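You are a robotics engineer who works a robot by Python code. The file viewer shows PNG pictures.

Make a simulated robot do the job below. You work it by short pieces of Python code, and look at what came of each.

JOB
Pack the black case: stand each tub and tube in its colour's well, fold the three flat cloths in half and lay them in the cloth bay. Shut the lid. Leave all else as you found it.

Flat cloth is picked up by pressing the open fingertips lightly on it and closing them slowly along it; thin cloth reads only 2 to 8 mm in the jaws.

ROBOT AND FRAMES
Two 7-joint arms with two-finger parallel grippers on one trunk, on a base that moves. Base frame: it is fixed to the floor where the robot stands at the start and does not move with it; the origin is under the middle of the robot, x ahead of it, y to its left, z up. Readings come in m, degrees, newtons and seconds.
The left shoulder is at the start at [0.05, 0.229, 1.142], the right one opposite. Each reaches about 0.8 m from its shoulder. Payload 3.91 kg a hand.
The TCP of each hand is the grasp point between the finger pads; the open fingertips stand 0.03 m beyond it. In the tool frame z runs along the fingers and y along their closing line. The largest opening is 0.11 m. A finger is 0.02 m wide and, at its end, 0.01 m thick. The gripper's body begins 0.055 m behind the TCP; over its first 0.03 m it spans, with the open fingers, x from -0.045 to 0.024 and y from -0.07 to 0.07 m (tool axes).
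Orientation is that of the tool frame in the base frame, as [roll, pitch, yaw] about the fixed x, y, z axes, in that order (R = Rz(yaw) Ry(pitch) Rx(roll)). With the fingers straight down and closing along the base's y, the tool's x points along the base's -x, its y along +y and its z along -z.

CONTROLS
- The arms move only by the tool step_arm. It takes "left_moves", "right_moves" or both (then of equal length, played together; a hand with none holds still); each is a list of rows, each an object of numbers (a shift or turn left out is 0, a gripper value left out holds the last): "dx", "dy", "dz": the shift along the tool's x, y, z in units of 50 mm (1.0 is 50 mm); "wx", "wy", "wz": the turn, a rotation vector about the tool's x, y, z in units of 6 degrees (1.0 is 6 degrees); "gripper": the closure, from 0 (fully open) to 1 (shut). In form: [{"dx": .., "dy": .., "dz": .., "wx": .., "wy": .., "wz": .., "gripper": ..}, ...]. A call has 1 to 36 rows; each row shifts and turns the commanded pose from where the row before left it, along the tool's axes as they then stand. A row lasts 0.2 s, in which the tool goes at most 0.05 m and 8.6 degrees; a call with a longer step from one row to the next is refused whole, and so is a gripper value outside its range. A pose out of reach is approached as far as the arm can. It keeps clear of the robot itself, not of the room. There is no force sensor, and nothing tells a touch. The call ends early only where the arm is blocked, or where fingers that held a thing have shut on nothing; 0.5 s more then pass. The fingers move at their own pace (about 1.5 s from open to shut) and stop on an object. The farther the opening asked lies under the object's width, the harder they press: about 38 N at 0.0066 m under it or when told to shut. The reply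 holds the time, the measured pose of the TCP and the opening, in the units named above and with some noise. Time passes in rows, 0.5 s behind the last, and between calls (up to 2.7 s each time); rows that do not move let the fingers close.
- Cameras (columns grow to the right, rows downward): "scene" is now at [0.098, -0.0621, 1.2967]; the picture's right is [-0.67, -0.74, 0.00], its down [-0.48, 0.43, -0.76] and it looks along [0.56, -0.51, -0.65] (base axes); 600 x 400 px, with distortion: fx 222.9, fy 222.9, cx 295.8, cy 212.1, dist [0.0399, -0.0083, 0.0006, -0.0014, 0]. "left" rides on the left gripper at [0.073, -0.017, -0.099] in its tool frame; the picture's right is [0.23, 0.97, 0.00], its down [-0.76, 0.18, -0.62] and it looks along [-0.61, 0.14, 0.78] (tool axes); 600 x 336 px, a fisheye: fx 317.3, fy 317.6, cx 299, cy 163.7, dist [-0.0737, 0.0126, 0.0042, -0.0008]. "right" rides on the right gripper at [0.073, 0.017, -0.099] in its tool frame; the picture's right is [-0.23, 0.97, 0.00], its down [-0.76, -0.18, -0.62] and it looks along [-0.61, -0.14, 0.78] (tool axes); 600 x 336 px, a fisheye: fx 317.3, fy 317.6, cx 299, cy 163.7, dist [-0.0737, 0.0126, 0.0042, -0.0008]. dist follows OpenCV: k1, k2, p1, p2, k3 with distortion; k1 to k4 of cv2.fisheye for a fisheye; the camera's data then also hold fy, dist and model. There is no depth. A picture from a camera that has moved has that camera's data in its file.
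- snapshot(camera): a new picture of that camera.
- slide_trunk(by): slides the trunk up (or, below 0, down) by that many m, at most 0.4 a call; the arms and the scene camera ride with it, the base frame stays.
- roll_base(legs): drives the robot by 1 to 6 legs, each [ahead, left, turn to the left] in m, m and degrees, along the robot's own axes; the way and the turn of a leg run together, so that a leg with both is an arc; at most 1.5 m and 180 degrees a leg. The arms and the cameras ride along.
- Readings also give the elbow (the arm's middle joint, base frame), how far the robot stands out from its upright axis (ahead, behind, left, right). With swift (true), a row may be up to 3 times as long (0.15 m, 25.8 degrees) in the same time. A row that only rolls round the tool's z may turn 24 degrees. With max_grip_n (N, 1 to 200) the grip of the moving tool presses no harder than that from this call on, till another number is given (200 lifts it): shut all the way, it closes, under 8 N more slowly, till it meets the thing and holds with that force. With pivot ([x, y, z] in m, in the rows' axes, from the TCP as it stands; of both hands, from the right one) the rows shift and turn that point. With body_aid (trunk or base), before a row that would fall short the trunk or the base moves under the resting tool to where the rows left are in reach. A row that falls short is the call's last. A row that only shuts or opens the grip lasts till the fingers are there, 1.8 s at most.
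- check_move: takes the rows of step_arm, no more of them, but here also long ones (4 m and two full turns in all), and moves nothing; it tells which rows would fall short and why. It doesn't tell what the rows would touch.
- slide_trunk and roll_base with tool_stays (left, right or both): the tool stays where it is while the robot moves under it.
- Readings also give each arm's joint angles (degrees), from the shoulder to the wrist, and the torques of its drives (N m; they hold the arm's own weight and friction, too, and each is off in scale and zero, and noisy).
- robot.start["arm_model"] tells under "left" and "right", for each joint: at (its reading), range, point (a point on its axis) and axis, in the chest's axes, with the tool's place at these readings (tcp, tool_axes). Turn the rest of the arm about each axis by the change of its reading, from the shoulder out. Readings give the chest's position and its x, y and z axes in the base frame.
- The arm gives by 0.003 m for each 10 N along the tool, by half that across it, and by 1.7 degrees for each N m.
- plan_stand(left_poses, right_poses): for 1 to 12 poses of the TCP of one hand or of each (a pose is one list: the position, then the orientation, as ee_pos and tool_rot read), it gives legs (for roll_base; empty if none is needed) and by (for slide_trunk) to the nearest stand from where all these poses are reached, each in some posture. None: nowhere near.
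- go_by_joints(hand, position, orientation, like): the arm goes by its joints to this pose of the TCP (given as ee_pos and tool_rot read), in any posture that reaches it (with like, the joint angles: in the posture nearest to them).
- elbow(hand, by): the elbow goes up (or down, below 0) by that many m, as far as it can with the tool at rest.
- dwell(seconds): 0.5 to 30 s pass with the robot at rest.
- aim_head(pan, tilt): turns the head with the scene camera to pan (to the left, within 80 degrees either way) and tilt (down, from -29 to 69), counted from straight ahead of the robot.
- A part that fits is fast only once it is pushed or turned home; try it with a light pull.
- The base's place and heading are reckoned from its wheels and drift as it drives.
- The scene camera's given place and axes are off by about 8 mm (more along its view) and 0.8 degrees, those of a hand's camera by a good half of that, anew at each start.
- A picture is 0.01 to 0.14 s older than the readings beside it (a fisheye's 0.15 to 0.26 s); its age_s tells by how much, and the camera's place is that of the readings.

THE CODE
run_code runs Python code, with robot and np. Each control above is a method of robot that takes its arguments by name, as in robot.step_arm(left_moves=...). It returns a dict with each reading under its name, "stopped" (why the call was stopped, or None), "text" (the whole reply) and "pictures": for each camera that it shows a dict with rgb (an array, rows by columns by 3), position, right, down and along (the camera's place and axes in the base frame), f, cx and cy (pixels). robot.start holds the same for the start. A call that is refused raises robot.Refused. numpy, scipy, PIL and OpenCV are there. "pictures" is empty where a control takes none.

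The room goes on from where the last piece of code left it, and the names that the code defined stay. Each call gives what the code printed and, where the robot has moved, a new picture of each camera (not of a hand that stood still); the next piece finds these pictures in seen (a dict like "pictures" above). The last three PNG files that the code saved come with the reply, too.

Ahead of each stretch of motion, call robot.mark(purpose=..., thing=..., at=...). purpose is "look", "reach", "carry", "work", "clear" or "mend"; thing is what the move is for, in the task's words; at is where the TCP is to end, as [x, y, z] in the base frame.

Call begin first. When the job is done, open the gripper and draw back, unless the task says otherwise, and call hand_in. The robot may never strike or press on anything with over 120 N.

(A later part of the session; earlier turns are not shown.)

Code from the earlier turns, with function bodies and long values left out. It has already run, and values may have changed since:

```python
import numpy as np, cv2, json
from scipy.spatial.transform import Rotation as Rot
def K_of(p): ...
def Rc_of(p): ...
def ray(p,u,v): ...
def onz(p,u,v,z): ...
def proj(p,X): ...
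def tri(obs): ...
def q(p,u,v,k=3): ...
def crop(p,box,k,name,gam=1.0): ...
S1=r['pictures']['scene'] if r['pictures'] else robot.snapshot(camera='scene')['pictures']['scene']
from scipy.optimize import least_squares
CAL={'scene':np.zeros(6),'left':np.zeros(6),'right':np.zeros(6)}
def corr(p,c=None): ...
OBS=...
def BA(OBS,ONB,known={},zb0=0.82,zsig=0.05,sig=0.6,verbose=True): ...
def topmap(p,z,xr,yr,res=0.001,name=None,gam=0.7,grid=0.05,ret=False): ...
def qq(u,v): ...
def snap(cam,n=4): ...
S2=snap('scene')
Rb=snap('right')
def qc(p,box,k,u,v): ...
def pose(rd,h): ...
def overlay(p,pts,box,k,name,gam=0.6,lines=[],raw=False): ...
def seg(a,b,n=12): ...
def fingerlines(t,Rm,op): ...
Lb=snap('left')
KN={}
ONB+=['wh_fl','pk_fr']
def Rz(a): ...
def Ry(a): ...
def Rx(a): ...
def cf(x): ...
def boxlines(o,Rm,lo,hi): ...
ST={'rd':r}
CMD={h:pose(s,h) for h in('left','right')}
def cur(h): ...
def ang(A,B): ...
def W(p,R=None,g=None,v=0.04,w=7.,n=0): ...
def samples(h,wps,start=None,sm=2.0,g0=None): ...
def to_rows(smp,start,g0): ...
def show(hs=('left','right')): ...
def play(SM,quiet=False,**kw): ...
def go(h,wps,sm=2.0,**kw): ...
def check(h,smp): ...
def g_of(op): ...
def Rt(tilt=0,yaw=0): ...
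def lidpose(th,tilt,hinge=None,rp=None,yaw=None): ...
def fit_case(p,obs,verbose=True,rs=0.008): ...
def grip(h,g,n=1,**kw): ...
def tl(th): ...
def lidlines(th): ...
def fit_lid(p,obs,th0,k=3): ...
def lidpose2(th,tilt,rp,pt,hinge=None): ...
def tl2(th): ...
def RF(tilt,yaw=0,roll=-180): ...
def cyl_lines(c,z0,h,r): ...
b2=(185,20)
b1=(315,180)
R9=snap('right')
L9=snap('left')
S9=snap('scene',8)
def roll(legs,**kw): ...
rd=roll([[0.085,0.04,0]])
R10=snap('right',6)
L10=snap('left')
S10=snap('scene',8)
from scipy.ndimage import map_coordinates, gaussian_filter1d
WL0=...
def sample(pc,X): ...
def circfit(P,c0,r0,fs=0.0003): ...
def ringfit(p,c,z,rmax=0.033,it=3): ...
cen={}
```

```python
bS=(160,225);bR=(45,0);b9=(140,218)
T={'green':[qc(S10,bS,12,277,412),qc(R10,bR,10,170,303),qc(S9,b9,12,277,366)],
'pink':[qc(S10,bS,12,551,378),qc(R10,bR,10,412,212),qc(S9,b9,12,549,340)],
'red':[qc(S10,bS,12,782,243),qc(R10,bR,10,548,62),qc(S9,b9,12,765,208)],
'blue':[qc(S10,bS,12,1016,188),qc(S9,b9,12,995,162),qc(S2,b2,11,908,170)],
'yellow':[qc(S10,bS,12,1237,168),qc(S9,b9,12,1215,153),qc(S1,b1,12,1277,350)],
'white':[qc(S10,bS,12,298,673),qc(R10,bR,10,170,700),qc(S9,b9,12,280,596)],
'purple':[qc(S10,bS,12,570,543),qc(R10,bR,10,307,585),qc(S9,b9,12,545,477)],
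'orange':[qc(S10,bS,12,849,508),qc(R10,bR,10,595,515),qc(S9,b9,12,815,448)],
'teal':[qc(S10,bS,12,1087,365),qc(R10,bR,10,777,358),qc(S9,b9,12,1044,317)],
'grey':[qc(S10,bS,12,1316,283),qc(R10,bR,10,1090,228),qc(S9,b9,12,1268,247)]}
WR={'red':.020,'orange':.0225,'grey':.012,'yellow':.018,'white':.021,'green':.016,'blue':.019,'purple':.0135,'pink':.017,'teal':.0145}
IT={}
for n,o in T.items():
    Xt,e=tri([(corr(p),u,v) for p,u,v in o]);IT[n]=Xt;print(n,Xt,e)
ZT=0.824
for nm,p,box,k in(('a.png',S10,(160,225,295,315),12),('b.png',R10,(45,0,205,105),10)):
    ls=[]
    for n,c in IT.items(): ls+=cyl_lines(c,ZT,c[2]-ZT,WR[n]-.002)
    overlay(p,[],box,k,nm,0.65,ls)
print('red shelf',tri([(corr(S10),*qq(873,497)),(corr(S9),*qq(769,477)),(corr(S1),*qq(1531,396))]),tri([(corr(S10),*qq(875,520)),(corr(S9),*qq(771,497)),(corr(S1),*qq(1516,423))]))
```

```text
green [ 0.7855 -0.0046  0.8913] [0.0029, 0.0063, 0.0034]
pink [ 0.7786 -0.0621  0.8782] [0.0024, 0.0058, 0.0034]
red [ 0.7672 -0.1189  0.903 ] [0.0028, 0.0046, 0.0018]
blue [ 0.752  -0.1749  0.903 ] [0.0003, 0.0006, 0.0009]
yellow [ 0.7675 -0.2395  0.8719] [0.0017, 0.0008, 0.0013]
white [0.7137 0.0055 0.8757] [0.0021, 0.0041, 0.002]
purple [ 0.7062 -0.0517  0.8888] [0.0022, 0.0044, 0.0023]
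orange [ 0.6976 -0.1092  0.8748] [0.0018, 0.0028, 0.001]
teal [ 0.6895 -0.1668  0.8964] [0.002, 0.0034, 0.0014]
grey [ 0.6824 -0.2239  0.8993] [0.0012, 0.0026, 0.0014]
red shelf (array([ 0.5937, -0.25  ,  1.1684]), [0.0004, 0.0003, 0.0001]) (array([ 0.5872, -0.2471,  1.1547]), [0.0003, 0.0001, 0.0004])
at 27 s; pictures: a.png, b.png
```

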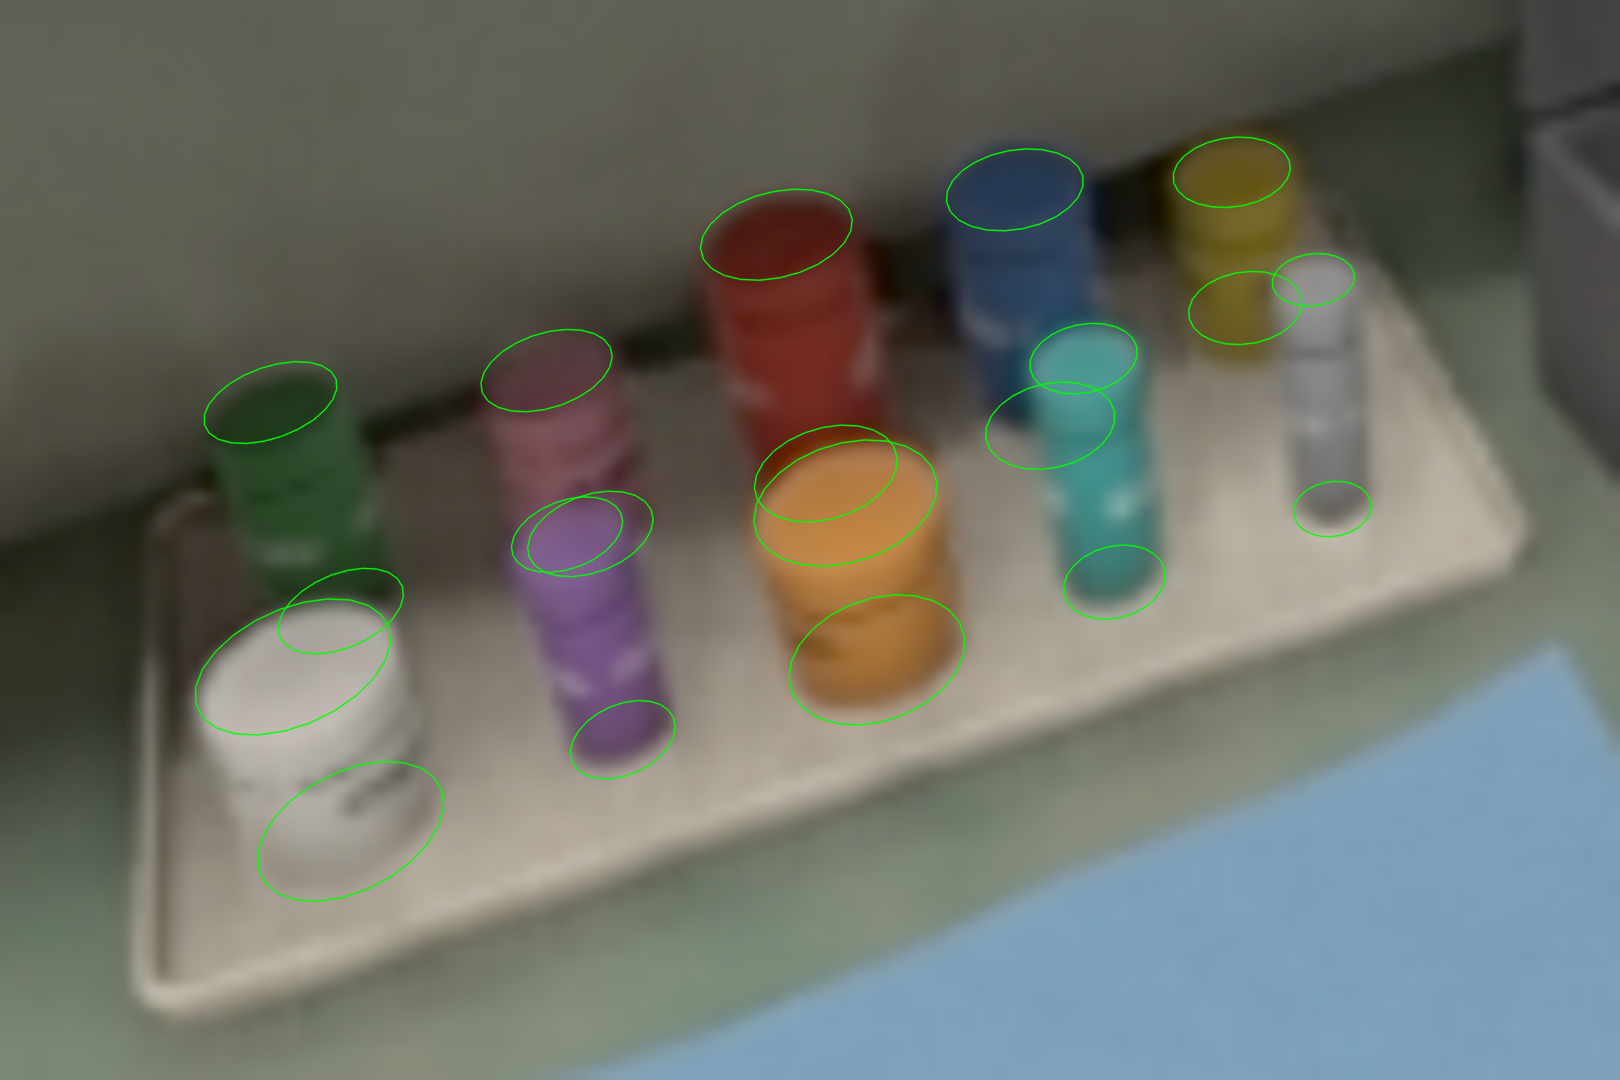

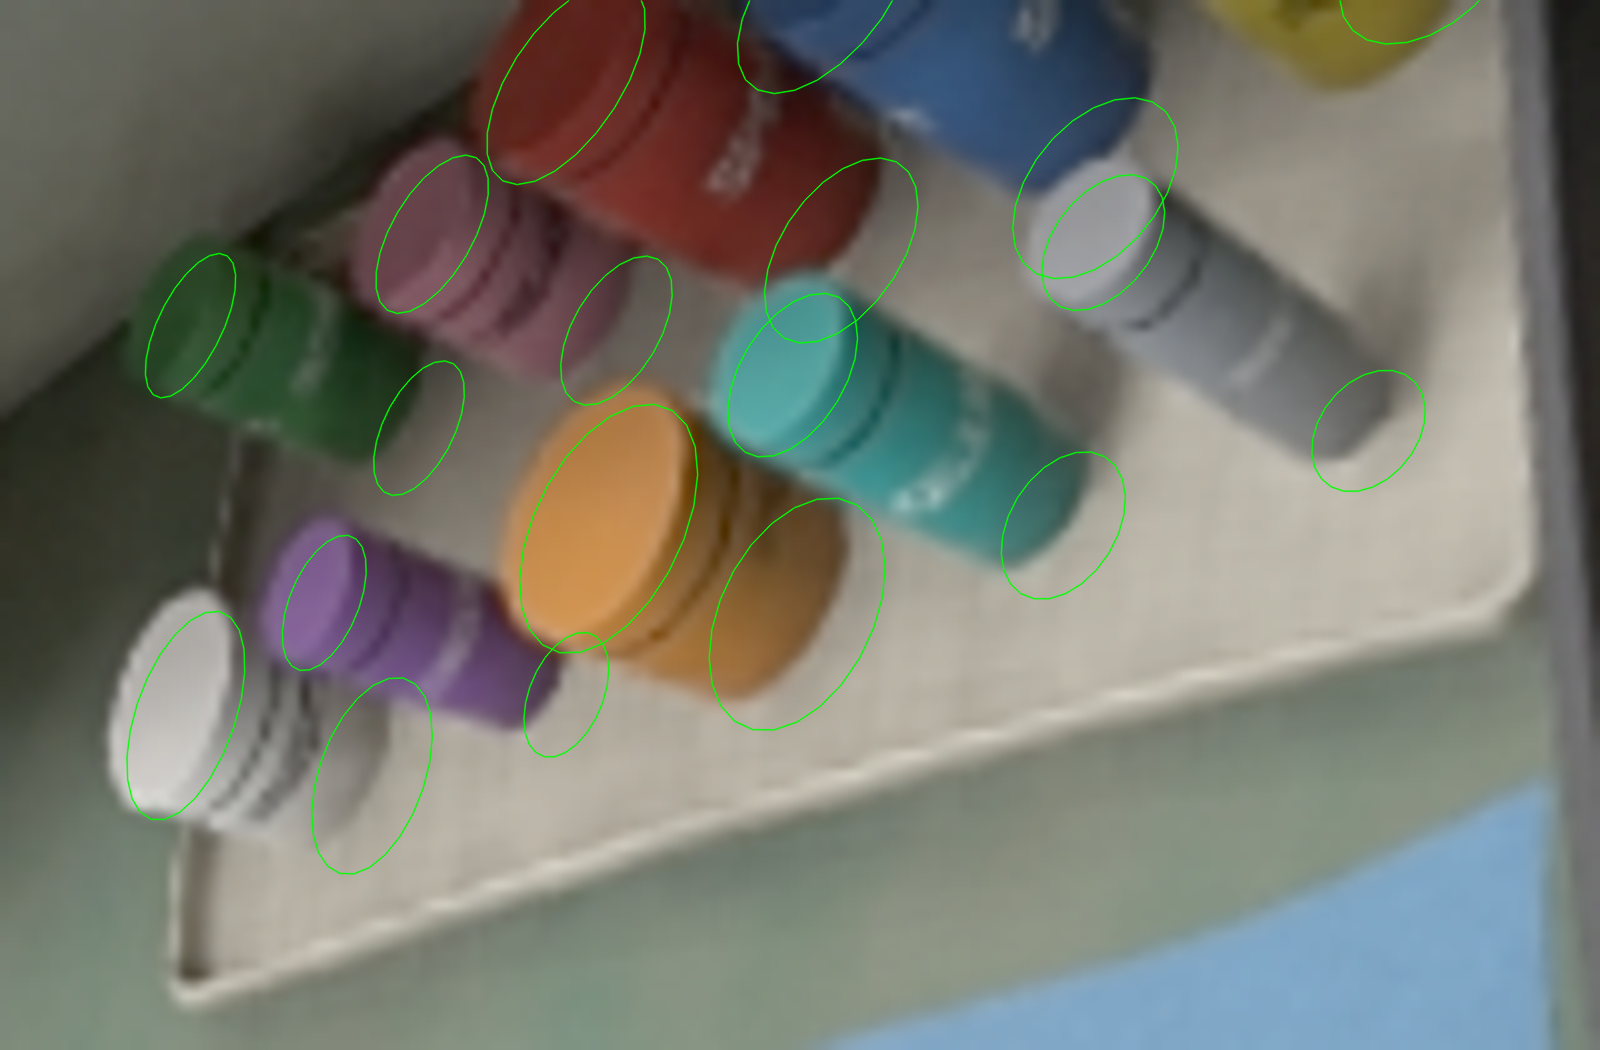

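```python
t,Rm=cur('right');op=ST['rd']['right_opening']
def onplane_tool(p,u,v,xv,t,Rm):
    o,d=ray(corr(p),u,v);o=Rm.T@(o-t);d=Rm.T@d;return o+d*(xv-o[0])/d[0]
crop(R10,(385,65,535,200),10,'a.png',0.5)
crop(R10,(110,110,230,250),10,'b.png',0.5)
topmap(R10,0.908,(0.38,0.70),(-0.70,-0.26),0.0003,'c.png',grid=0.01,gam=0.6);
```

```text
at 27 s; pictures: a.png, b.png, c.png
```

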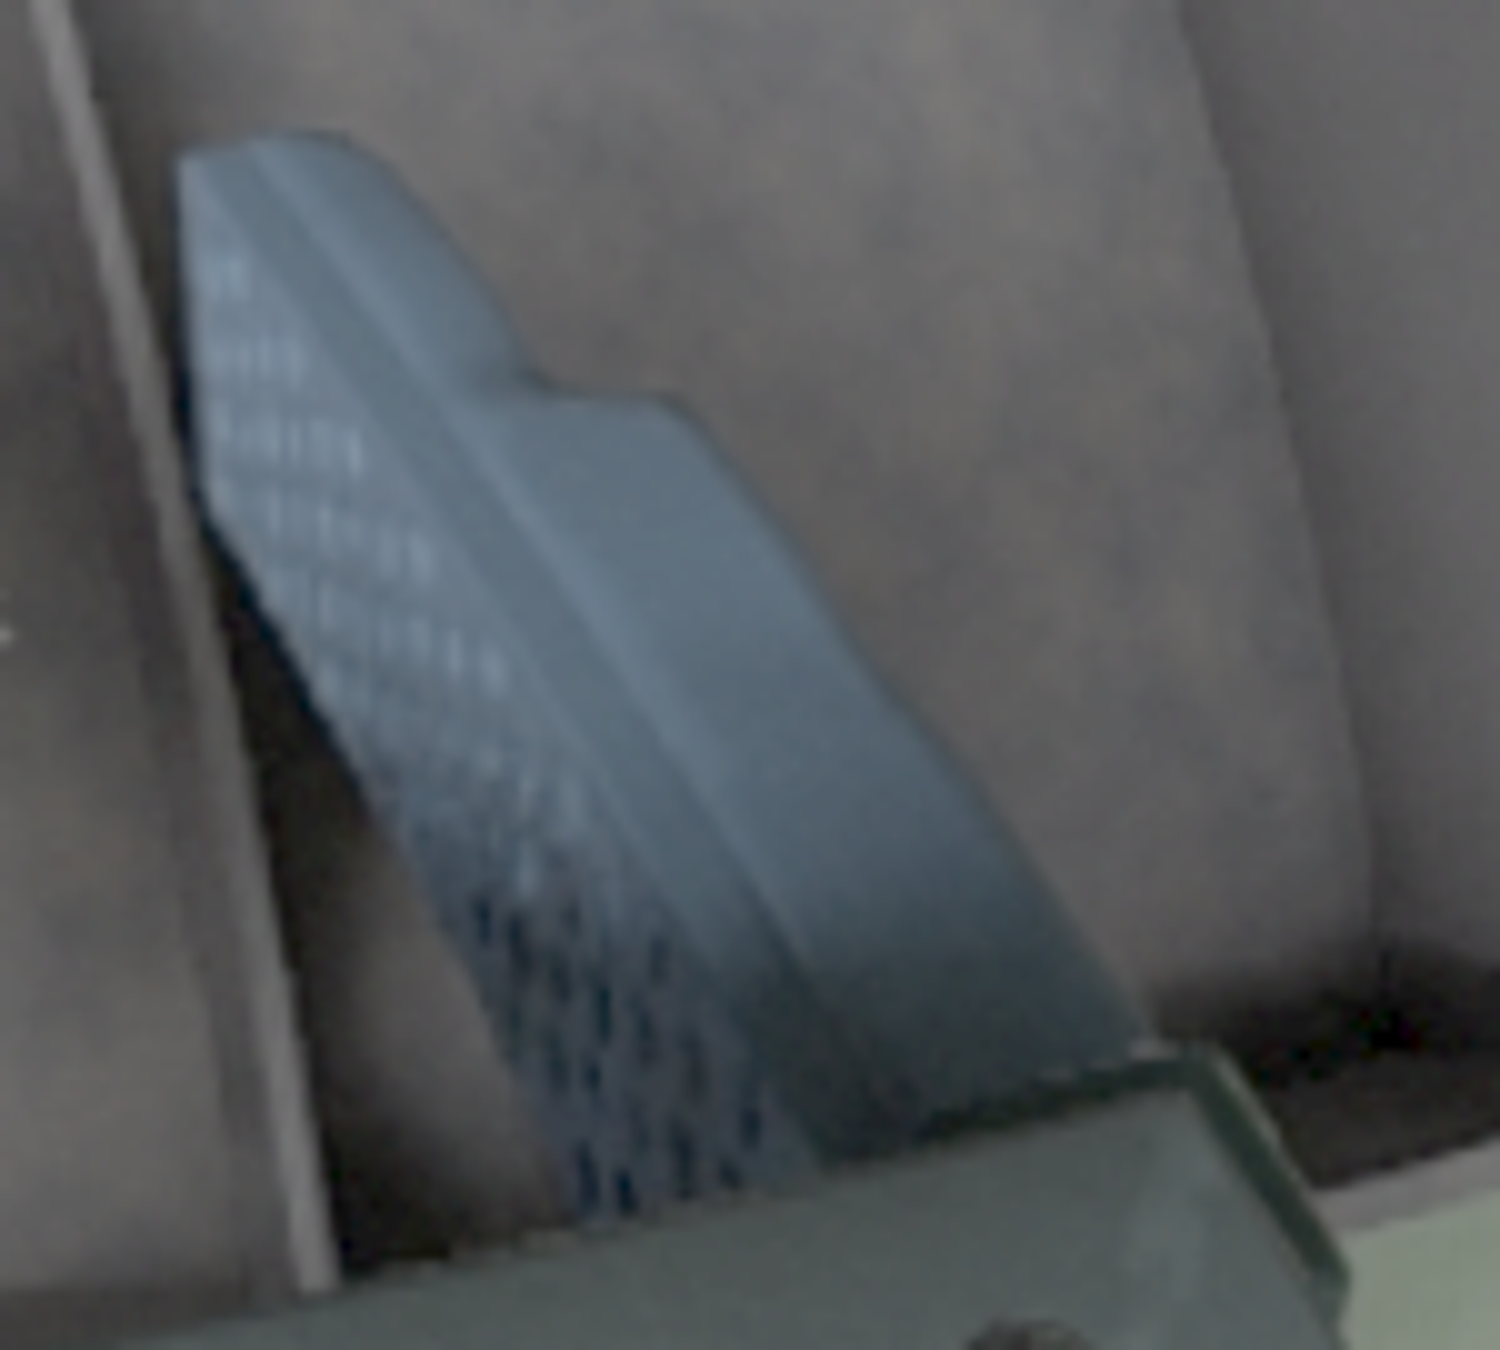

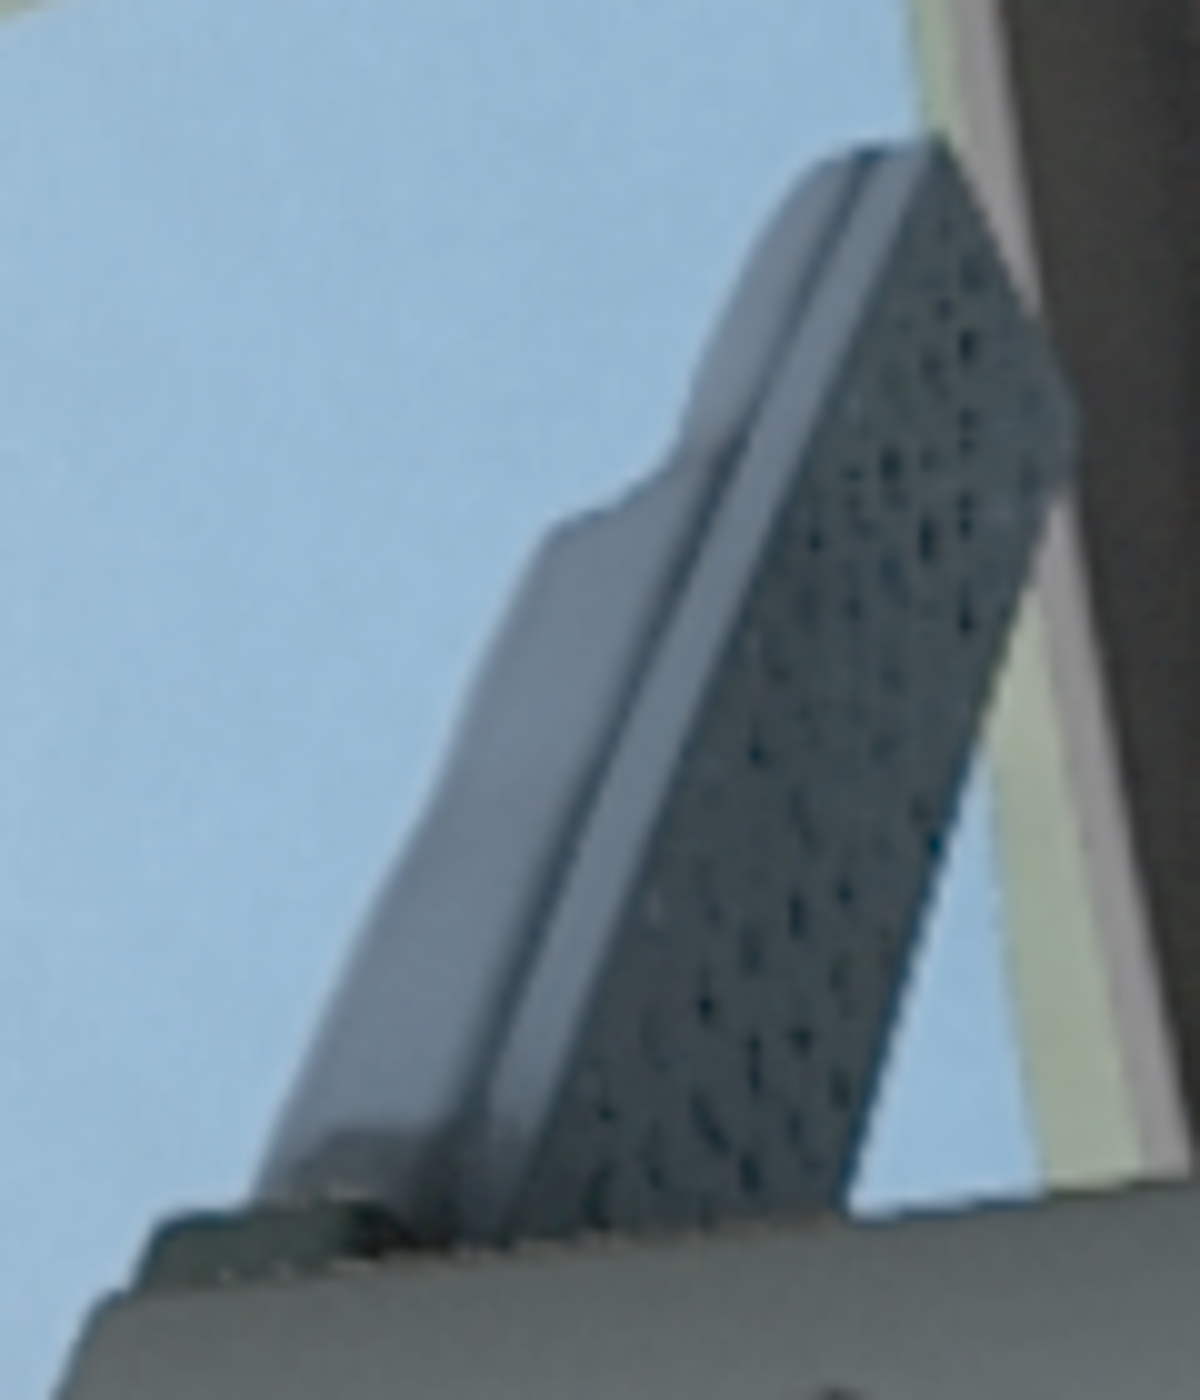

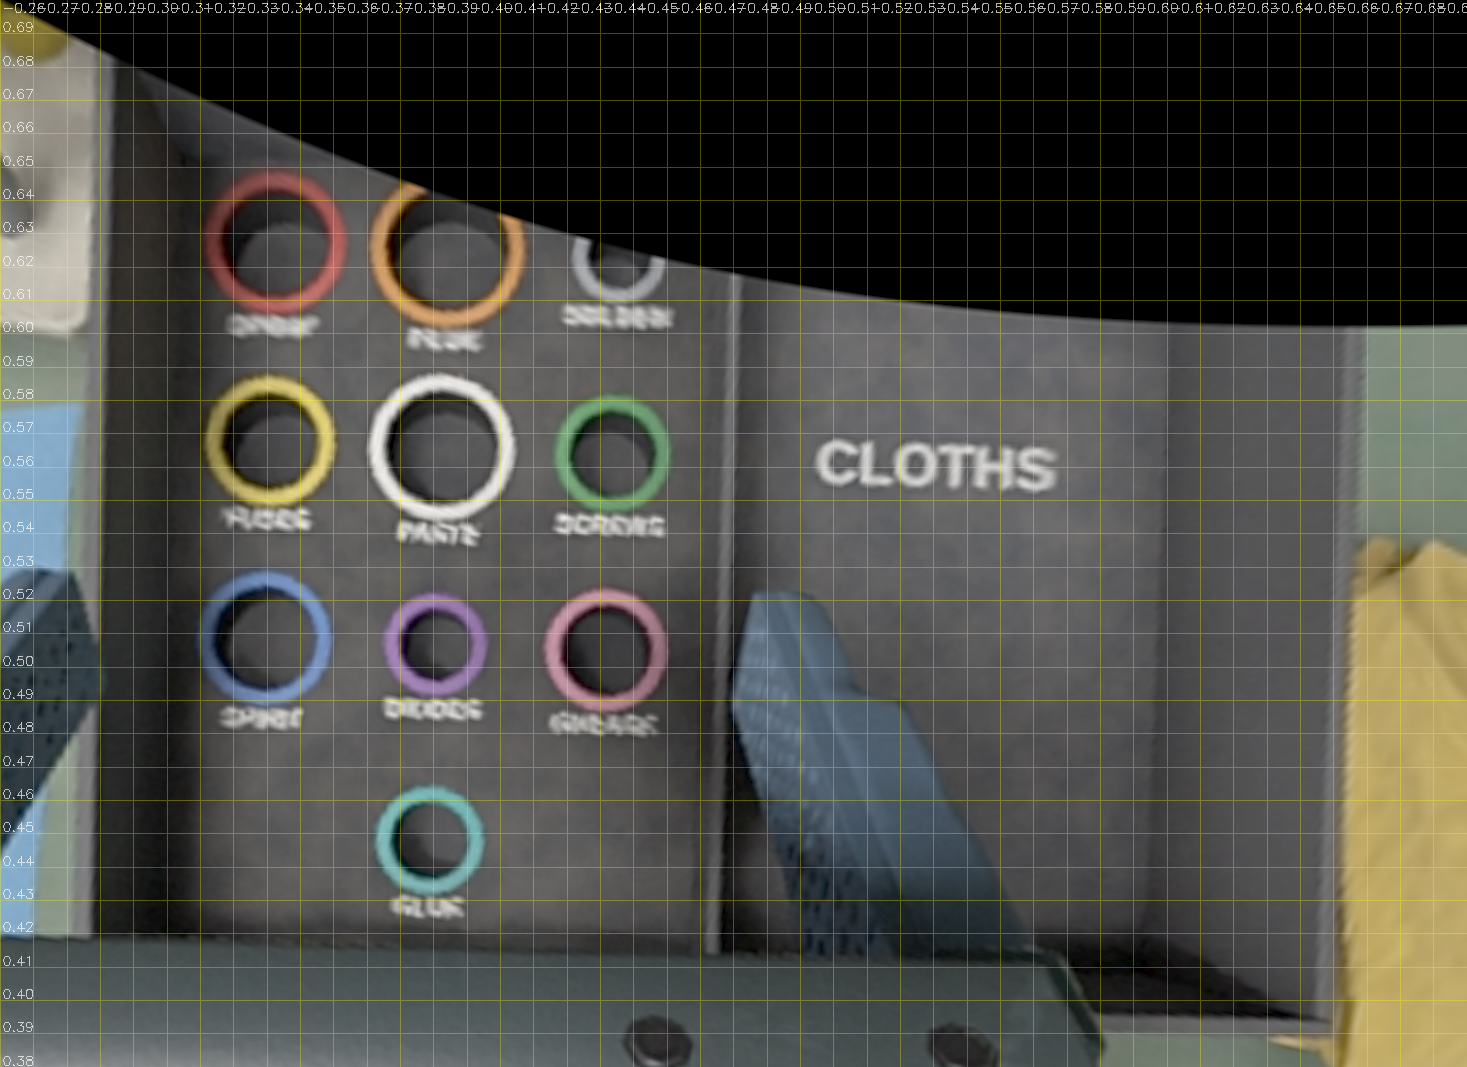

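```python
for nm in('S','S1','S2','S9','S10','L','R','Lb','Rb','R3','R9','R10','L9','L10'): globals()[nm]['nm']=nm
O2={k:list(v) for k,v in OBS.items() if k not in KN and k not in('H','c_BLt','c_BRt','c_FLt','tab_flb','tab_flt','tab_blt','strip','ushelf','tr_nl')}
add={'bw_f':[q(S9,526,900),q(S10,598,953),q(R9,206,247),q(R10,246,356),(L10,72.3,140.0)],
'bw_n':[q(R9,226,651),q(R10,301,789),(L9,88.5,39.5)],
'bl_fr':[q(S9,794,800),q(S10,870,837)],'bl_nr':[q(S9,917,1014),q(S10,1038,1084)],
'wh_fl':[q(S9,126,1059),q(S10,177,1138),q(R9,45,349),q(R10,68,442)],'pk_fr':[q(S9,84,1081),q(S10,135,1166),q(R9,35,362),q(R10,59,452)],
'c_FLb':[q(S9,945,936),q(S10,1053,994)],'b_cor':[q(S9,1328,779),q(S10,1439,812),q(R9,1631,434),q(R10,1703,584)],
'red_t':[q(S10,873,497),q(S9,769,477)],'red_b':[q(S10,875,520),q(S9,771,497)],
'rim_FR':[q(S9,1250,712),q(S10,1363,746),q(R9,1568,319),q(R10,1683,525)]}
for k,v in add.items(): O2[k]=O2.get(k,[])+v
for n in('white','purple','orange','teal','grey','green','pink','red'): O2['top_'+n]=T[n]
for (nm,n),o in cen.items():
    if (nm,n)!=('R9','green') and not(nm[0]=='S' and n in('red','yellow','blue')): O2.setdefault('w_'+n,[]).append(o)
FT={'right':[([sx*.01,sy*.055,.03],qc(Rb,(150,60),5,*w)[1:]) for (sx,sy),w in zip([(1,-1),(-1,-1),(1,1),(-1,1)],[(234,328),(298,472),(1316,97),(1326,272)])]
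 +[([.01,.05,.03],qc(R10,(385,65),10,177,152)[1:]),([-.01,.05,.03],qc(R10,(385,65),10,200,495)[1:]),([.01,-.05,.03],qc(R10,(110,110),10,940,130)[1:]),([-.01,-.05,.03],qc(R10,(110,110),10,1080,400)[1:])],
 'left':[([sx*.01,sy*.055,.03],qc(Lb,(120,65),5,*w)[1:]) for (sx,sy),w in zip([(1,-1),(-1,-1),(1,1),(-1,1)],[(313,97),(305,270),(1423,320),(1354,463)])]}
def tool_cam(p,t,Rm):
    o=dict(p);o['position']=Rm.T@(p['position']-t)
    for k in('right','down','along'): o[k]=Rm.T@p[k]
    return o
TC={'right':tool_cam(R10,*cur('right')),'left':tool_cam(L10,*cur('left'))}
def nud(pc,n,c):
    Rn=Rot.from_rotvec(n[3:]).as_matrix();o=dict(pc);o['position']=c+n[:3]+Rn@(pc['position']-c)
    for k in('right','down','along'): o[k]=Rn@pc[k]
    return o
def BA2(O2):
    names=[n for n in O2 if len(O2[n])>1];cams=['scene','left','right'];G=['R','R9','L','L9','base']
    grp={'R':['R'],'Rb':['R'],'R9':['R9'],'R10':['R9','base'],'L':['L'],'Lb':['L'],'L9':['L9'],'L10':['L9','base'],'S10':['base']}
    x0=np.concatenate([CAL[c] for c in cams]+[np.zeros(6*len(G)),[.82,.852]]+[tri([(corr(p),u,v) for p,u,v in O2[n]])[0] for n in names])
    pri={'scene':np.array([.005,.005,.008,.009,.009,.009]),'left':np.array([.003,.003,.005,.006,.006,.006]),'right':np.array([.003,.003,.005,.006,.006,.006])}
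    k0=18+6*len(G)
    def f(x,det=False):
        C={c:x[6*i:6*i+6] for i,c in enumerate(cams)};N={g:x[18+6*i:24+6*i] for i,g in enumerate(G)};zb,zw=x[k0:k0+2];X=dict(zip(names,x[k0+2:].reshape(-1,3)))
        res=[C[c]/pri[c] for c in cams]+[N[g]/(np.array([.002,.002,.0003,.0005,.0005,.003]) if g=='base' else np.array([.0025]*3+[.005]*3)) for g in G];cache={};D={}
        for h in FT:
            e=proj(corr(TC[h],C[h]),[a for a,b in FT[h]])-[b for a,b in FT[h]];res.append(e.ravel()/.6);D['ft'+h]=np.round(e,1).tolist()
        for n in names:
            D[n]=[]
            for p,u,v in O2[n]:
                if p['nm'] not in cache:
                    pc=corr(p,C[p['cam']])
                    for g in grp.get(p['nm'],[]): pc=nud(pc,N[g],np.array([.085,.04,1.]) if g=='base' else pc['position']+.12*pc['along'])
                    cache[p['nm']]=pc
                e=proj(cache[p['nm']],X[n])[0]-[u,v];res.append(e/(0.2 if n[:2]=='w_' else 0.5));D[n].append((p['nm'],*np.round(e,1).tolist()))
            if n in ONB: res.append([(X[n][2]-zb)/0.0007])
            if n[:2]=='w_': res.append([(X[n][2]-zw)/0.0001])
        return (C,N,zb,zw,X,D,cache) if det else np.concatenate(res)
    o=least_squares(f,x0,loss='soft_l1',f_scale=2.,x_scale='jac',max_nfev=30)
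    return f(o.x,True)
C2,N2,zb2,zw2,X2,D2,cc2=BA2(O2)
for c in C2: print(c,C2[c][:3],np.degrees(C2[c][3:]))
for g in N2: print(g,N2[g][:3],np.degrees(N2[g][3:]))
print(zb2,zw2)
for n in D2: print(n,X2.get(n),D2[n])
```

```text
scene [-0.002  -0.0079  0.0031] [-0.1676 -0.4146  0.2397]
left [ 0.0032 -0.0021 -0.0018] [-0.0549  0.0755  0.1376]
right [-0.0024  0.001  -0.0044] [ 0.0205 -0.0903  0.3268]
R [-0.002  -0.0025  0.0001] [-0.2691  0.1947 -0.1789]
R9 [-0.002   0.0006 -0.0023] [-0.3689  0.0575 -0.0977]
L [-0.0004 -0.0022  0.0015] [ 0.0212 -0.0188 -0.0377]
L9 [ 0.0011 -0.0011 -0.0007] [ 0.0139  0.0374 -0.0641]
base [ 0.0007  0.     -0.    ] [ 0.0025 -0.0023 -0.0552]
0.8210588265537878 0.850098705172104
ftright None [[-1.1, -1.3], [0.5, 0.2], [-0.6, -0.5], [-0.5, -0.2], [0.3, 0.2], [0.7, 1.3], [0.2, -0.9], [0.3, 2.9]]
ftleft None [[0.1, -0.6], [0.2, 0.7], [0.3, -1.2], [-0.5, 1.0]]
bl_nr [ 0.3596 -0.2334  0.8206] [('S', 0.2, -0.2), ('R', 0.4, -0.3), ('S1', 0.2, -0.4), ('S2', 0.2, 0.2), ('S9', 0.2, -0.7), ('S10', -0.2, 0.4)]
bw_n [0.3762 0.0124 0.8214] [('S', -0.3, -0.3), ('R', 0.2, -0.3), ('L', -0.1, -0.2), ('S1', -0.4, -0.5), ('S2', -0.1, 0.2), ('R9', 0.6, 0.2), ('R10', 0.4, -0.0), ('L9', 0.0, 0.3)]
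bw_f [ 0.6282 -0.0039  0.8217] [('S', -0.6, 0.4), ('R', -0.5, 0.2), ('L', 0.1, 0.2), ('S1', -0.4, -0.3), ('S2', 0.2, 0.1), ('S9', 0.3, 0.5), ('S10', -0.1, -0.3), ('R9', 0.1, 0.0), ('R10', 0.3, -0.2), ('L10', -0.1, -0.3)]
bl_fr [ 0.6111 -0.2528  0.8211] [('S', 0.2, -0.4), ('S1', -0.3, 0.3), ('S2', -0.1, 0.1), ('S9', 0.1, 0.1), ('S10', -0.0, -0.3)]
wh_nl [0.388  0.2604 0.8211] [('L', -0.0, 0.2), ('S1', 0.0, 0.3)]
pk_nr [0.3853 0.2815 0.821 ] [('L', 0.0, -0.1), ('S1', -0.0, -0.2)]
pk_nl [0.3973 0.5304 0.821 ] [('L', 0.3, 0.0), ('S1', 0.1, 0.0)]
pk_fl [0.6489 0.5128 0.8212] [('L', -0.3, 0.0), ('S1', -0.2, 0.2)]
c_FLb [ 0.3993 -0.2866  0.8215] [('S', -0.4, 0.5), ('R', -0.4, 0.3), ('S1', 0.1, 0.3), ('S2', 0.6, 0.1), ('S9', -0.8, 0.1), ('S10', -0.4, 0.3)]
c_FRb [ 0.3868 -0.6675  0.8209] [('S', 0.0, 1.2), ('R', 0.3, 0.2), ('S2', 0.7, -0.3)]
b_cor [ 0.3313 -0.7495  0.8203] [('S', -0.1, -1.3), ('R', -0.3, -0.2), ('S2', -0.3, -0.4), ('S9', -0.3, -0.6), ('S10', -0.3, -0.1), ('R9', -0.3, 0.4), ('R10', 0.4, 0.4)]
red_t [ 0.5951 -0.2546  1.1674] [('S', -0.3, -0.2), ('S1', -0.2, 0.0), ('S10', 0.2, 0.1), ('S9', 0.5, -0.1)]
red_b [ 0.5852 -0.2495  1.1548] [('S', -0.1, -0.3), ('S1', -0.1, 0.1), ('S10', 0.0, -0.0), ('S9', 0.2, 0.1)]
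wood_b [ 0.8417 -0.3514  1.1624] [('S', -0.0, -0.1), ('S1', -0.0, 0.1)]
wh_fl [0.6421 0.2459 0.8211] [('S1', 0.0, -0.1), ('S2', 0.3, 0.0), ('S9', -0.1, 0.1), ('S10', 0.1, 0.2), ('R9', -0.3, 0.1), ('R10', -0.2, -0.4)]
pk_fr [0.6378 0.2651 0.8209] [('S1', 0.7, -0.3), ('S2', 0.2, 0.0), ('S9', 0.2, 0.2), ('S10', -0.4, -0.2), ('R9', 0.1, -0.1), ('R10', -0.3, 0.3)]
rim_FR [ 0.3853 -0.6618  0.9083] [('S9', 0.6, 0.0), ('S10', 0.4, -0.7), ('R9', -0.1, 0.1), ('R10', -0.4, -0.2)]
top_white [0.715  0.0028 0.8714] [('S10', 0.1, 0.2), ('R10', -0.3, -0.2), ('S9', 0.2, 0.2)]
top_purple [ 0.707  -0.0546  0.8852] [('S10', 0.1, -0.1), ('R10', -0.0, -0.0), ('S9', -0.1, 0.1)]
top_orange [ 0.6974 -0.1124  0.8715] [('S10', 0.1, 0.1), ('R10', -0.3, -0.3), ('S9', 0.3, 0.5)]
top_teal [ 0.6888 -0.17    0.894 ] [('S10', -0.0, -0.1), ('R10', -0.0, -0.0), ('S9', 0.1, 0.2)]
top_grey [ 0.6809 -0.2271  0.8975] [('S10', 0.1, 0.1), ('R10', -0.1, -0.1), ('S9', 0.1, 0.1)]
top_green [ 0.7872 -0.0075  0.8874] [('S10', -0.2, -0.1), ('R10', 0.3, 0.2), ('S9', 0.0, -0.3)]
top_pink [ 0.7796 -0.0653  0.8748] [('S10', -0.1, -0.1), ('R10', 0.2, 0.2), ('S9', -0.1, -0.3)]
top_red [ 0.7674 -0.1223  0.9002] [('S10', -0.2, -0.2), ('R10', 0.1, 0.1), ('S9', 0.1, 0.0)]
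w_yellow [ 0.5863 -0.3306  0.8501] [('R9', -0.0, 0.0), ('R10', 0.0, -0.0)]
w_white [ 0.5842 -0.3916  0.8501] [('R9', -0.0, 0.1), ('R10', 0.0, -0.1), ('S9', 0.1, 0.1), ('S10', 0.0, 0.0)]
w_blue [ 0.5163 -0.3283  0.8501] [('R9', 0.0, 0.0), ('R10', -0.0, -0.0)]
w_purple [ 0.514  -0.3891  0.8501] [('R9', -0.0, -0.1), ('R10', -0.0, 0.0), ('S9', 0.0, -0.1), ('S10', 0.1, 0.1)]
w_pink [ 0.5119 -0.45    0.8501] [('R9', -0.1, 0.0), ('R10', 0.1, -0.0), ('S9', -0.0, 0.0), ('S10', -0.0, 0.1)]
w_teal [ 0.4441 -0.3866  0.8501] [('R9', 0.0, -0.0), ('R10', -0.0, 0.1), ('S9', -0.0, -0.2), ('S10', -0.1, -0.0)]
w_orange [ 0.6544 -0.3941  0.8501] [('R10', 0.0, 0.0), ('S9', -0.1, -0.0), ('S10', -0.0, 0.0)]
w_grey [ 0.6521 -0.4551  0.8501] [('R10', -0.0, -0.1), ('S9', 0.1, 0.1), ('S10', 0.0, 0.1)]
w_green [ 0.5819 -0.4525  0.8501] [('R10', -0.0, -0.0), ('S9', -0.0, -0.1), ('S10', 0.0, 0.0)]
at 27 s; pictures: none, as the robot has not moved
```

```python
CAL.update(C2);ZB=zb2
t,Rm=cur('right')
for uv in((177,152),(255,140),(350,135),(400,185),(530,375),(670,395),(860,665),(1150,1030)):
    print(uv,onplane_tool(R10,*qc(R10,(385,65),10,*uv)[1:],0.01,t,Rm))
for uv in((940,130),(850,145),(780,200),(680,440),(555,525),(430,800),(385,885),(255,1190)):
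    print(uv,onplane_tool(R10,*qc(R10,(110,110),10,*uv)[1:],0.01,t,Rm))
cR10,cS10,cR9=cc2['R10'],cc2['S10'],cc2['R9']
print('left wall top outer/inner',[onz(cR10,*qq(*uv),0.9083) for uv in((586,10),(599,10),(671,680),(688,680))])
print('foam corner',onz(cR10,*qq(655,35),.85),'bay floor right',onz(cR10,*qq(1566,470),.826),onz(cR10,*qq(1440,10),.826))
for z in(.86,.87,.88): print('divider',z,onz(cR10,*qq(1249,578),z),onz(cR10,*qq(1112,5),z),onz(cS10,*qq(1016,682),z),onz(cS10,*qq(1195,830),z))
print('back wall/foam',onz(cS10,*qq(960,717),.85),'rim BL',onz(cS10,*qq(862,707),.9083),'rim FL',onz(cS10,*qq(1061,921),.9083))
WELL={}
for n,c in WL0.items():
    f=ringfit(R10,c,0.8524);WELL[n]=f[1][:2]*.5+f[0][:2]*.5;print(n,WELL[n],f[0][2],f[1][2])
```

```text
(177, 152) [0.01   0.0499 0.0302]
(255, 140) [0.01   0.054  0.0302]
(350, 135) [0.01   0.0586 0.0293]
(400, 185) [0.01   0.0591 0.0233]
(530, 375) [0.01   0.0582 0.0047]
(670, 395) [0.01   0.0635 0.0014]
(860, 665) [ 0.01    0.0628 -0.0186]
(1150, 1030) [ 0.01    0.0642 -0.0397]
(940, 130) [ 0.01   -0.0499  0.0291]
(850, 145) [ 0.01   -0.0555  0.0301]
(780, 200) [ 0.01   -0.0585  0.0261]
(680, 440) [ 0.01   -0.0572  0.0054]
(555, 525) [ 0.01   -0.0626  0.0008]
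(430, 800) [ 0.01   -0.0623 -0.0175]
(385, 885) [ 0.01   -0.0627 -0.0224]
(255, 1190) [ 0.01   -0.0627 -0.0387]
left wall top outer/inner [array([ 0.6739, -0.2935,  0.9083]), array([ 0.6712, -0.299 ,  0.9083]), array([ 0.4182, -0.2844,  0.9083]), array([ 0.4172, -0.2905,  0.9083])]
foam corner [ 0.6884 -0.3022  0.85  ] bay floor right [ 0.4096 -0.6581  0.826 ] [ 0.6349 -0.6696  0.826 ]
divider 0.86 [ 0.406  -0.4852  0.86  ] [ 0.6375 -0.4942  0.86  ] [ 0.6926 -0.5127  0.86  ] [ 0.4257 -0.485   0.86  ]
divider 0.87 [ 0.4073 -0.4831  0.87  ] [ 0.632  -0.4919  0.87  ] [ 0.682  -0.5019  0.87  ] [ 0.4209 -0.4748  0.87  ]
divider 0.88 [ 0.4086 -0.481   0.88  ] [ 0.6265 -0.4895  0.88  ] [ 0.6714 -0.4911  0.88  ] [ 0.4161 -0.4646  0.88  ]
back wall/foam [ 0.6847 -0.4205  0.85  ] rim BL [ 0.6944 -0.2962  0.9083] rim FL [ 0.4002 -0.2833  0.9083]
red [ 0.6588 -0.331 ] 0.019656974113327074 0.024676649697368817
orange [ 0.6565 -0.3922] 0.022199996140458617 0.02704137210755333
grey [ 0.6541 -0.4533] 0.01159465018002884 0.016482718747671526
yellow [ 0.5884 -0.3288] 0.017580330517836716 0.02259848082187975
white [ 0.5861 -0.3899] 0.020646877830257242 0.025635117879902063
green [ 0.584  -0.4509] 0.01568323849151992 0.020407610251563884
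blue [ 0.5182 -0.3267] 0.01863763308719698 0.02349157224191912
purple [ 0.516  -0.3877] 0.013153034609362313 0.01794250435694545
pink [ 0.5139 -0.4485] 0.016600208128792968 0.021489200707703982
teal [ 0.4462 -0.3854] 0.014150486846588954 0.01892758362032263
at 27 s; pictures: none, as the robot has not moved
```

```python
def botz(pc,top,r,uv):
    # height of the bottom rim that gives this silhouette point (farthest along the axis image)
    zs=np.linspace(.81,.84,121);best=[]
    ax=proj(pc,[[top[0],top[1],.82],top]);d=ax[0]-ax[1];d/=np.linalg.norm(d)
    for z in zs:
        best.append((proj(pc,cyl_lines(top,z,0,r)[0])@d).max()-np.array(uv)@d)
    return zs[np.argmin(np.abs(best))]
for n,uv in dict(grey=(1368,440),teal=(1062,535),orange=(812,640),purple=(545,700),pink=(600,338),green=(400,425)).items():
    print(n,botz(cR10,X2['top_'+n],WR[n]-.002,qc(R10,bR,10,*uv)[1:]),end='; ')
print()
for n,uv in dict(grey=(1332,524),teal=(1108,605),orange=(865,708),purple=(615,768)).items():
    print(n,botz(cS10,X2['top_'+n],WR[n]-.002,qc(S10,bS,12,*uv)[1:]),end='; ')
ls=[]
for n,c in WELL.items(): ls+=cyl_lines(c,0.8524-0.022,0.022,WR[n]-.0002)
overlay(R10,[],(215,0,395,100),9,'a.png',0.45,ls)
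# blue and yellow from the tray's grid
fr=np.array([X2['top_'+n][:2] for n in('white','purple','orange','teal','grey')]);bk=np.array([X2['top_'+n][:2] for n in('green','pink','red')])
print(np.diff(fr,axis=0),bk-fr[:3])
for n,i in(('blue',3),('yellow',4)):
    c=fr[i]+(bk-fr[:3]).mean(0);o_,d=ray(cS10,*T[n][0][1:]);tt=(c-o_[:2])@d[:2]/(d[:2]@d[:2]);X2['top_'+n]=o_+tt*d;print(n,c,X2['top_'+n])
```

```text
grey 0.82825; teal 0.82875; orange 0.82875; purple 0.82875; pink 0.8285; green 0.82825; 
grey 0.82825; teal 0.82825; orange 0.82875; purple 0.82625; [[-0.008  -0.0574]
 [-0.0095 -0.0578]
 [-0.0086 -0.0576]
 [-0.0079 -0.0571]] [[ 0.0722 -0.0104]
 [ 0.0726 -0.0107]
 [ 0.0699 -0.0098]]
blue [ 0.7604 -0.1803] [ 0.7603 -0.1807  0.8962]
yellow [ 0.7525 -0.2374] [ 0.7522 -0.2383  0.8837]
at 27 s; pictures: a.png
```

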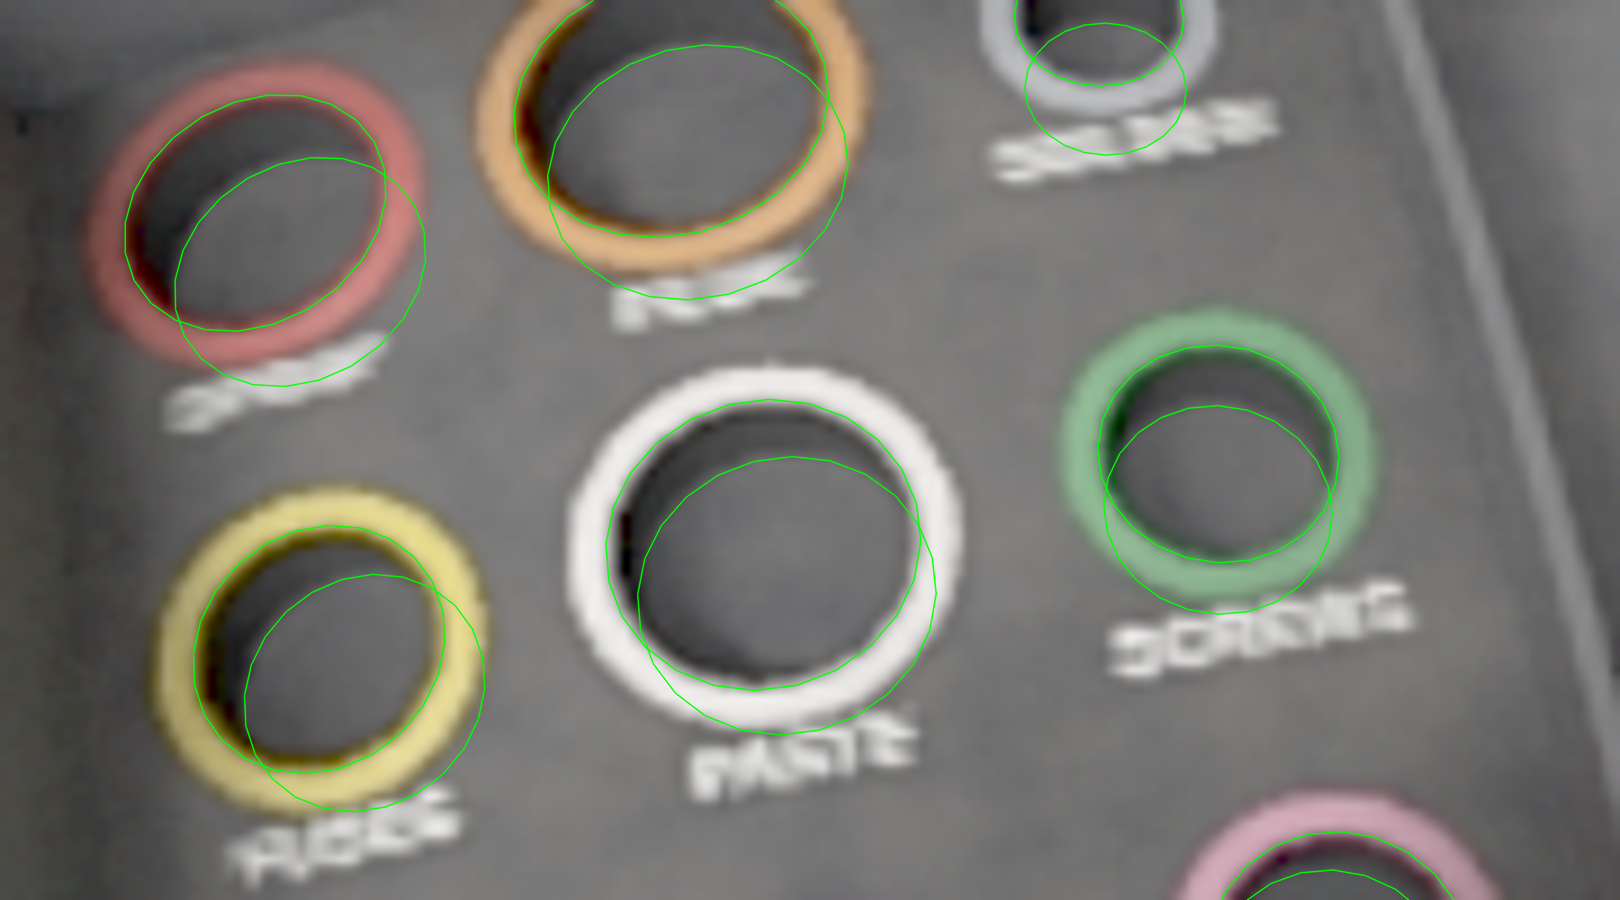

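```python
OFF=np.array([0.002,0.003,0.0025])   # right arm's told frame minus the fitted world
IT={n:X2['top_'+n]+OFF for n in WR}; RI={n:WR[n]-.002 for n in WR}
ZT=0.827+OFF[2]; ZW=0.8501+OFF[2]; ZF=0.828+OFF[2]; HI={n:IT[n][2]-ZT for n in IT}
co=np.array([0.3998,-0.2838,ZB])+OFF; cR=Rz(-1.93); CD,CW,CH=0.296,0.379,0.0873
def sd_box(P,o,Rm,lo,hi):
    Q=(P-o)@Rm;c=(np.array(lo)+hi)/2;h=(np.array(hi)-lo)/2;d=np.abs(Q-c)-h
    return np.linalg.norm(np.maximum(d,0),axis=1)+np.minimum(d.max(1),0)
def sd_cyl(P,top,r,h):
    d=np.stack([np.hypot(*(P[:,:2]-top[:2]).T)-r,np.abs(P[:,2]-(top[2]-h/2))-h/2],1)
    return np.linalg.norm(np.maximum(d,0),axis=1)+np.minimum(d.max(1),0)
LIDTH=99.
def env(P,skip=()):
    hg=co+cR@[CD,-CW/2,CH+.003]
    E={'red shelf':sd_box(P,np.array([.59,-.248,1.152]),cR,(0,0,0),(.3,1.2,.03)),
    'wood shelf':sd_box(P,np.array([.625,-.305,1.268]),cR,(0,-.9,0),(.3,0,.12)),
    'lid':sd_box(P,hg,cR@Ry(LIDTH),(-CD-.03,-CW/2,-.003),(0,CW/2,.003)),
    'wall L':sd_box(P,co,cR,(0,-.006,0),(CD,0,CH)),'wall R':sd_box(P,co,cR,(0,-CW,0),(CD,-CW+.006,CH)),
    'wall F':sd_box(P,co,cR,(0,-CW,0),(.006,0,CH)),'wall B':sd_box(P,co,cR,(CD-.006,-CW,0),(CD,0,CH)),
    'foam':sd_box(P,co,cR,(0,-.197,0),(CD,0,ZW-co[2])),'divider':sd_box(P,co,cR,(0,-.2005,0),(CD,-.1965,.058)),
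    'bench':P[:,2]-co[2],'back':sd_box(P,np.array([.85,0,0]),cR,(0,-2,0),(1,2,3))}
    for n,c in IT.items():
        if n not in skip: E[n]=sd_cyl(P,c,RI[n],HI[n])
    return {k:v for k,v in E.items() if k not in skip}
def boxpts(lo,hi,st):
    g=np.stack(np.meshgrid(*[np.linspace(a,b,max(2,int(np.ceil((b-a)/st))+1)) for a,b in zip(lo,hi)],indexing='ij'),-1).reshape(-1,3)
    return g[((np.abs(g-lo)<1e-9)|(np.abs(g-hi)<1e-9)).any(1)]
def handpts(op,h='right'):
    sg=1 if h=='right' else -1;ps=[];rs=[];nm=[]
    def ad(p,r,n): p=np.atleast_2d(p);ps.append(p);rs.append(np.full(len(p),r));nm.extend([n]*len(p))
    for sy in(1,-1):
        ad(boxpts((-.01,op/2,.003),(.01,op/2+.01,.03),.005)*[1,sy,1],0,'tip');ad(boxpts((-.01,op/2,-.055),(.01,op/2+.0145,.003),.006)*[1,sy,1],0,'shank')
    ad(boxpts((-.024,-.07,-.115),(.024,.07,-.055),.012),0,'body');ad(boxpts((-.045,-.03,-.11),(0,.03,-.055),.012),0,'motor')
    ad([0,0,-.135],.048,'flange');ad([0,0,-.19],.06,'wrist');ad([.082,sg*.019,-.111],.03,'camera');ad([.08,sg*.019,-.14],.018,'lead')
    return np.concatenate(ps),np.concatenate(rs),np.array(nm)
def clear(smp,h='right',held=None,skip=(),op=None,top=5,hp=None):
    best={}
    for i,(p,Rm,g) in enumerate(smp):
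        Q,r,nm=handpts(op if op else (1-g)*.11,h);P=p+Q@Rm.T
        for k,d in env(P,skip).items():
            d=d-r;j=np.argmin(d)
            if k not in best or d[j]<best[k][0]: best[k]=(round(float(d[j]),4),str(nm[j]),i)
        if held:
            tp=p+Rm@hp;Pb=cyl_lines(tp,tp[2]-HI[held],0,RI[held])[0]
            for k,d in env(Pb,tuple(skip)+('foam','bench')).items():
                if k not in best or d.min()<best[k][0]: best[k]=(round(float(d.min()),4),'item',i)
    return sorted(best.items(),key=lambda kv:kv[1][0])[:top]
TILT=35;ZC=0.014
DT={'grey':.007,'teal':.007,'purple':.006,'green':.006,'red':.003,'blue':.002,'yellow':.003,'pink':.002,'white':0.,'orange':0.}
def grasp_pose(n,yaw=-8):
    Rm=RF(TILT,yaw);return IT[n]-[0,0,DT[n]]-ZC*Rm[:,2],Rm
n='grey';pg,Rg=grasp_pose(n);pre=pg-0.036*Rg[:,2]
sm=samples('right',[W(pre+[-.04,-.02,.025],Rg,g=g_of(2*RI[n]+.016)),W(pre,Rg,v=.025)])
print(len(sm),pre,clear(sm),check('right',sm+samples('right',[W(pg,Rg)],start=sm[-1][:2],g0=sm[-1][2])))
```

```text
11 [ 0.6545 -0.2201  0.934 ] [('grey', (0.0147, 'tip', 10)), ('red shelf', (0.0168, 'wrist', 10)), ('teal', (0.0231, 'tip', 10)), ('wall L', (0.0242, 'tip', 7)), ('wall B', (0.0425, 'tip', 10))] every row is in reach
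at 27 s; pictures: scene
```

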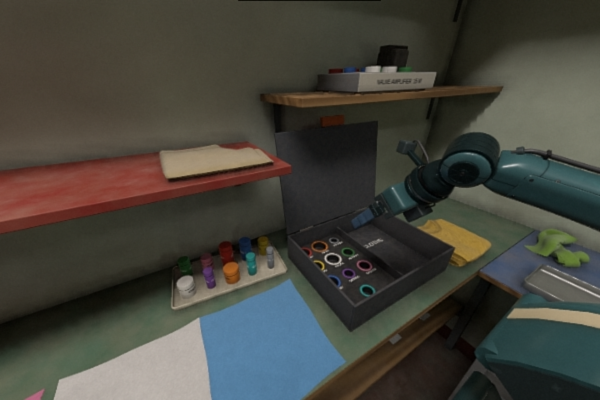

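```python
robot.mark(purpose="reach",thing="the grey tube",at=pg.tolist())
play({'right':sm},max_grip_n=200)
Rp=snap('right')
ls=[]
for k,c in IT.items(): ls+=cyl_lines(c,c[2]-HI[k],HI[k],RI[k])
overlay(Rp,[],(0,0,600,336),3,'a.png',0.55,ls+fingerlines(*cur('right'),ST['rd']['right_opening']));
```

```text
right [ 0.6556 -0.2202  0.9336] [179.9, -35.0, -7.9] op 0.0378 q [77.5, 51.9, -82.8, 101.8, 51.2, -71.3, -117.0] elb [0.3382, -0.4199, 1.0971] | err mm [ 1.1 -0.1 -0.4] 0.09
t 29.4 chest [0.0849, 0.0403, 1.1389] stopped None
at 29 s; pictures: scene, right, a.png
```

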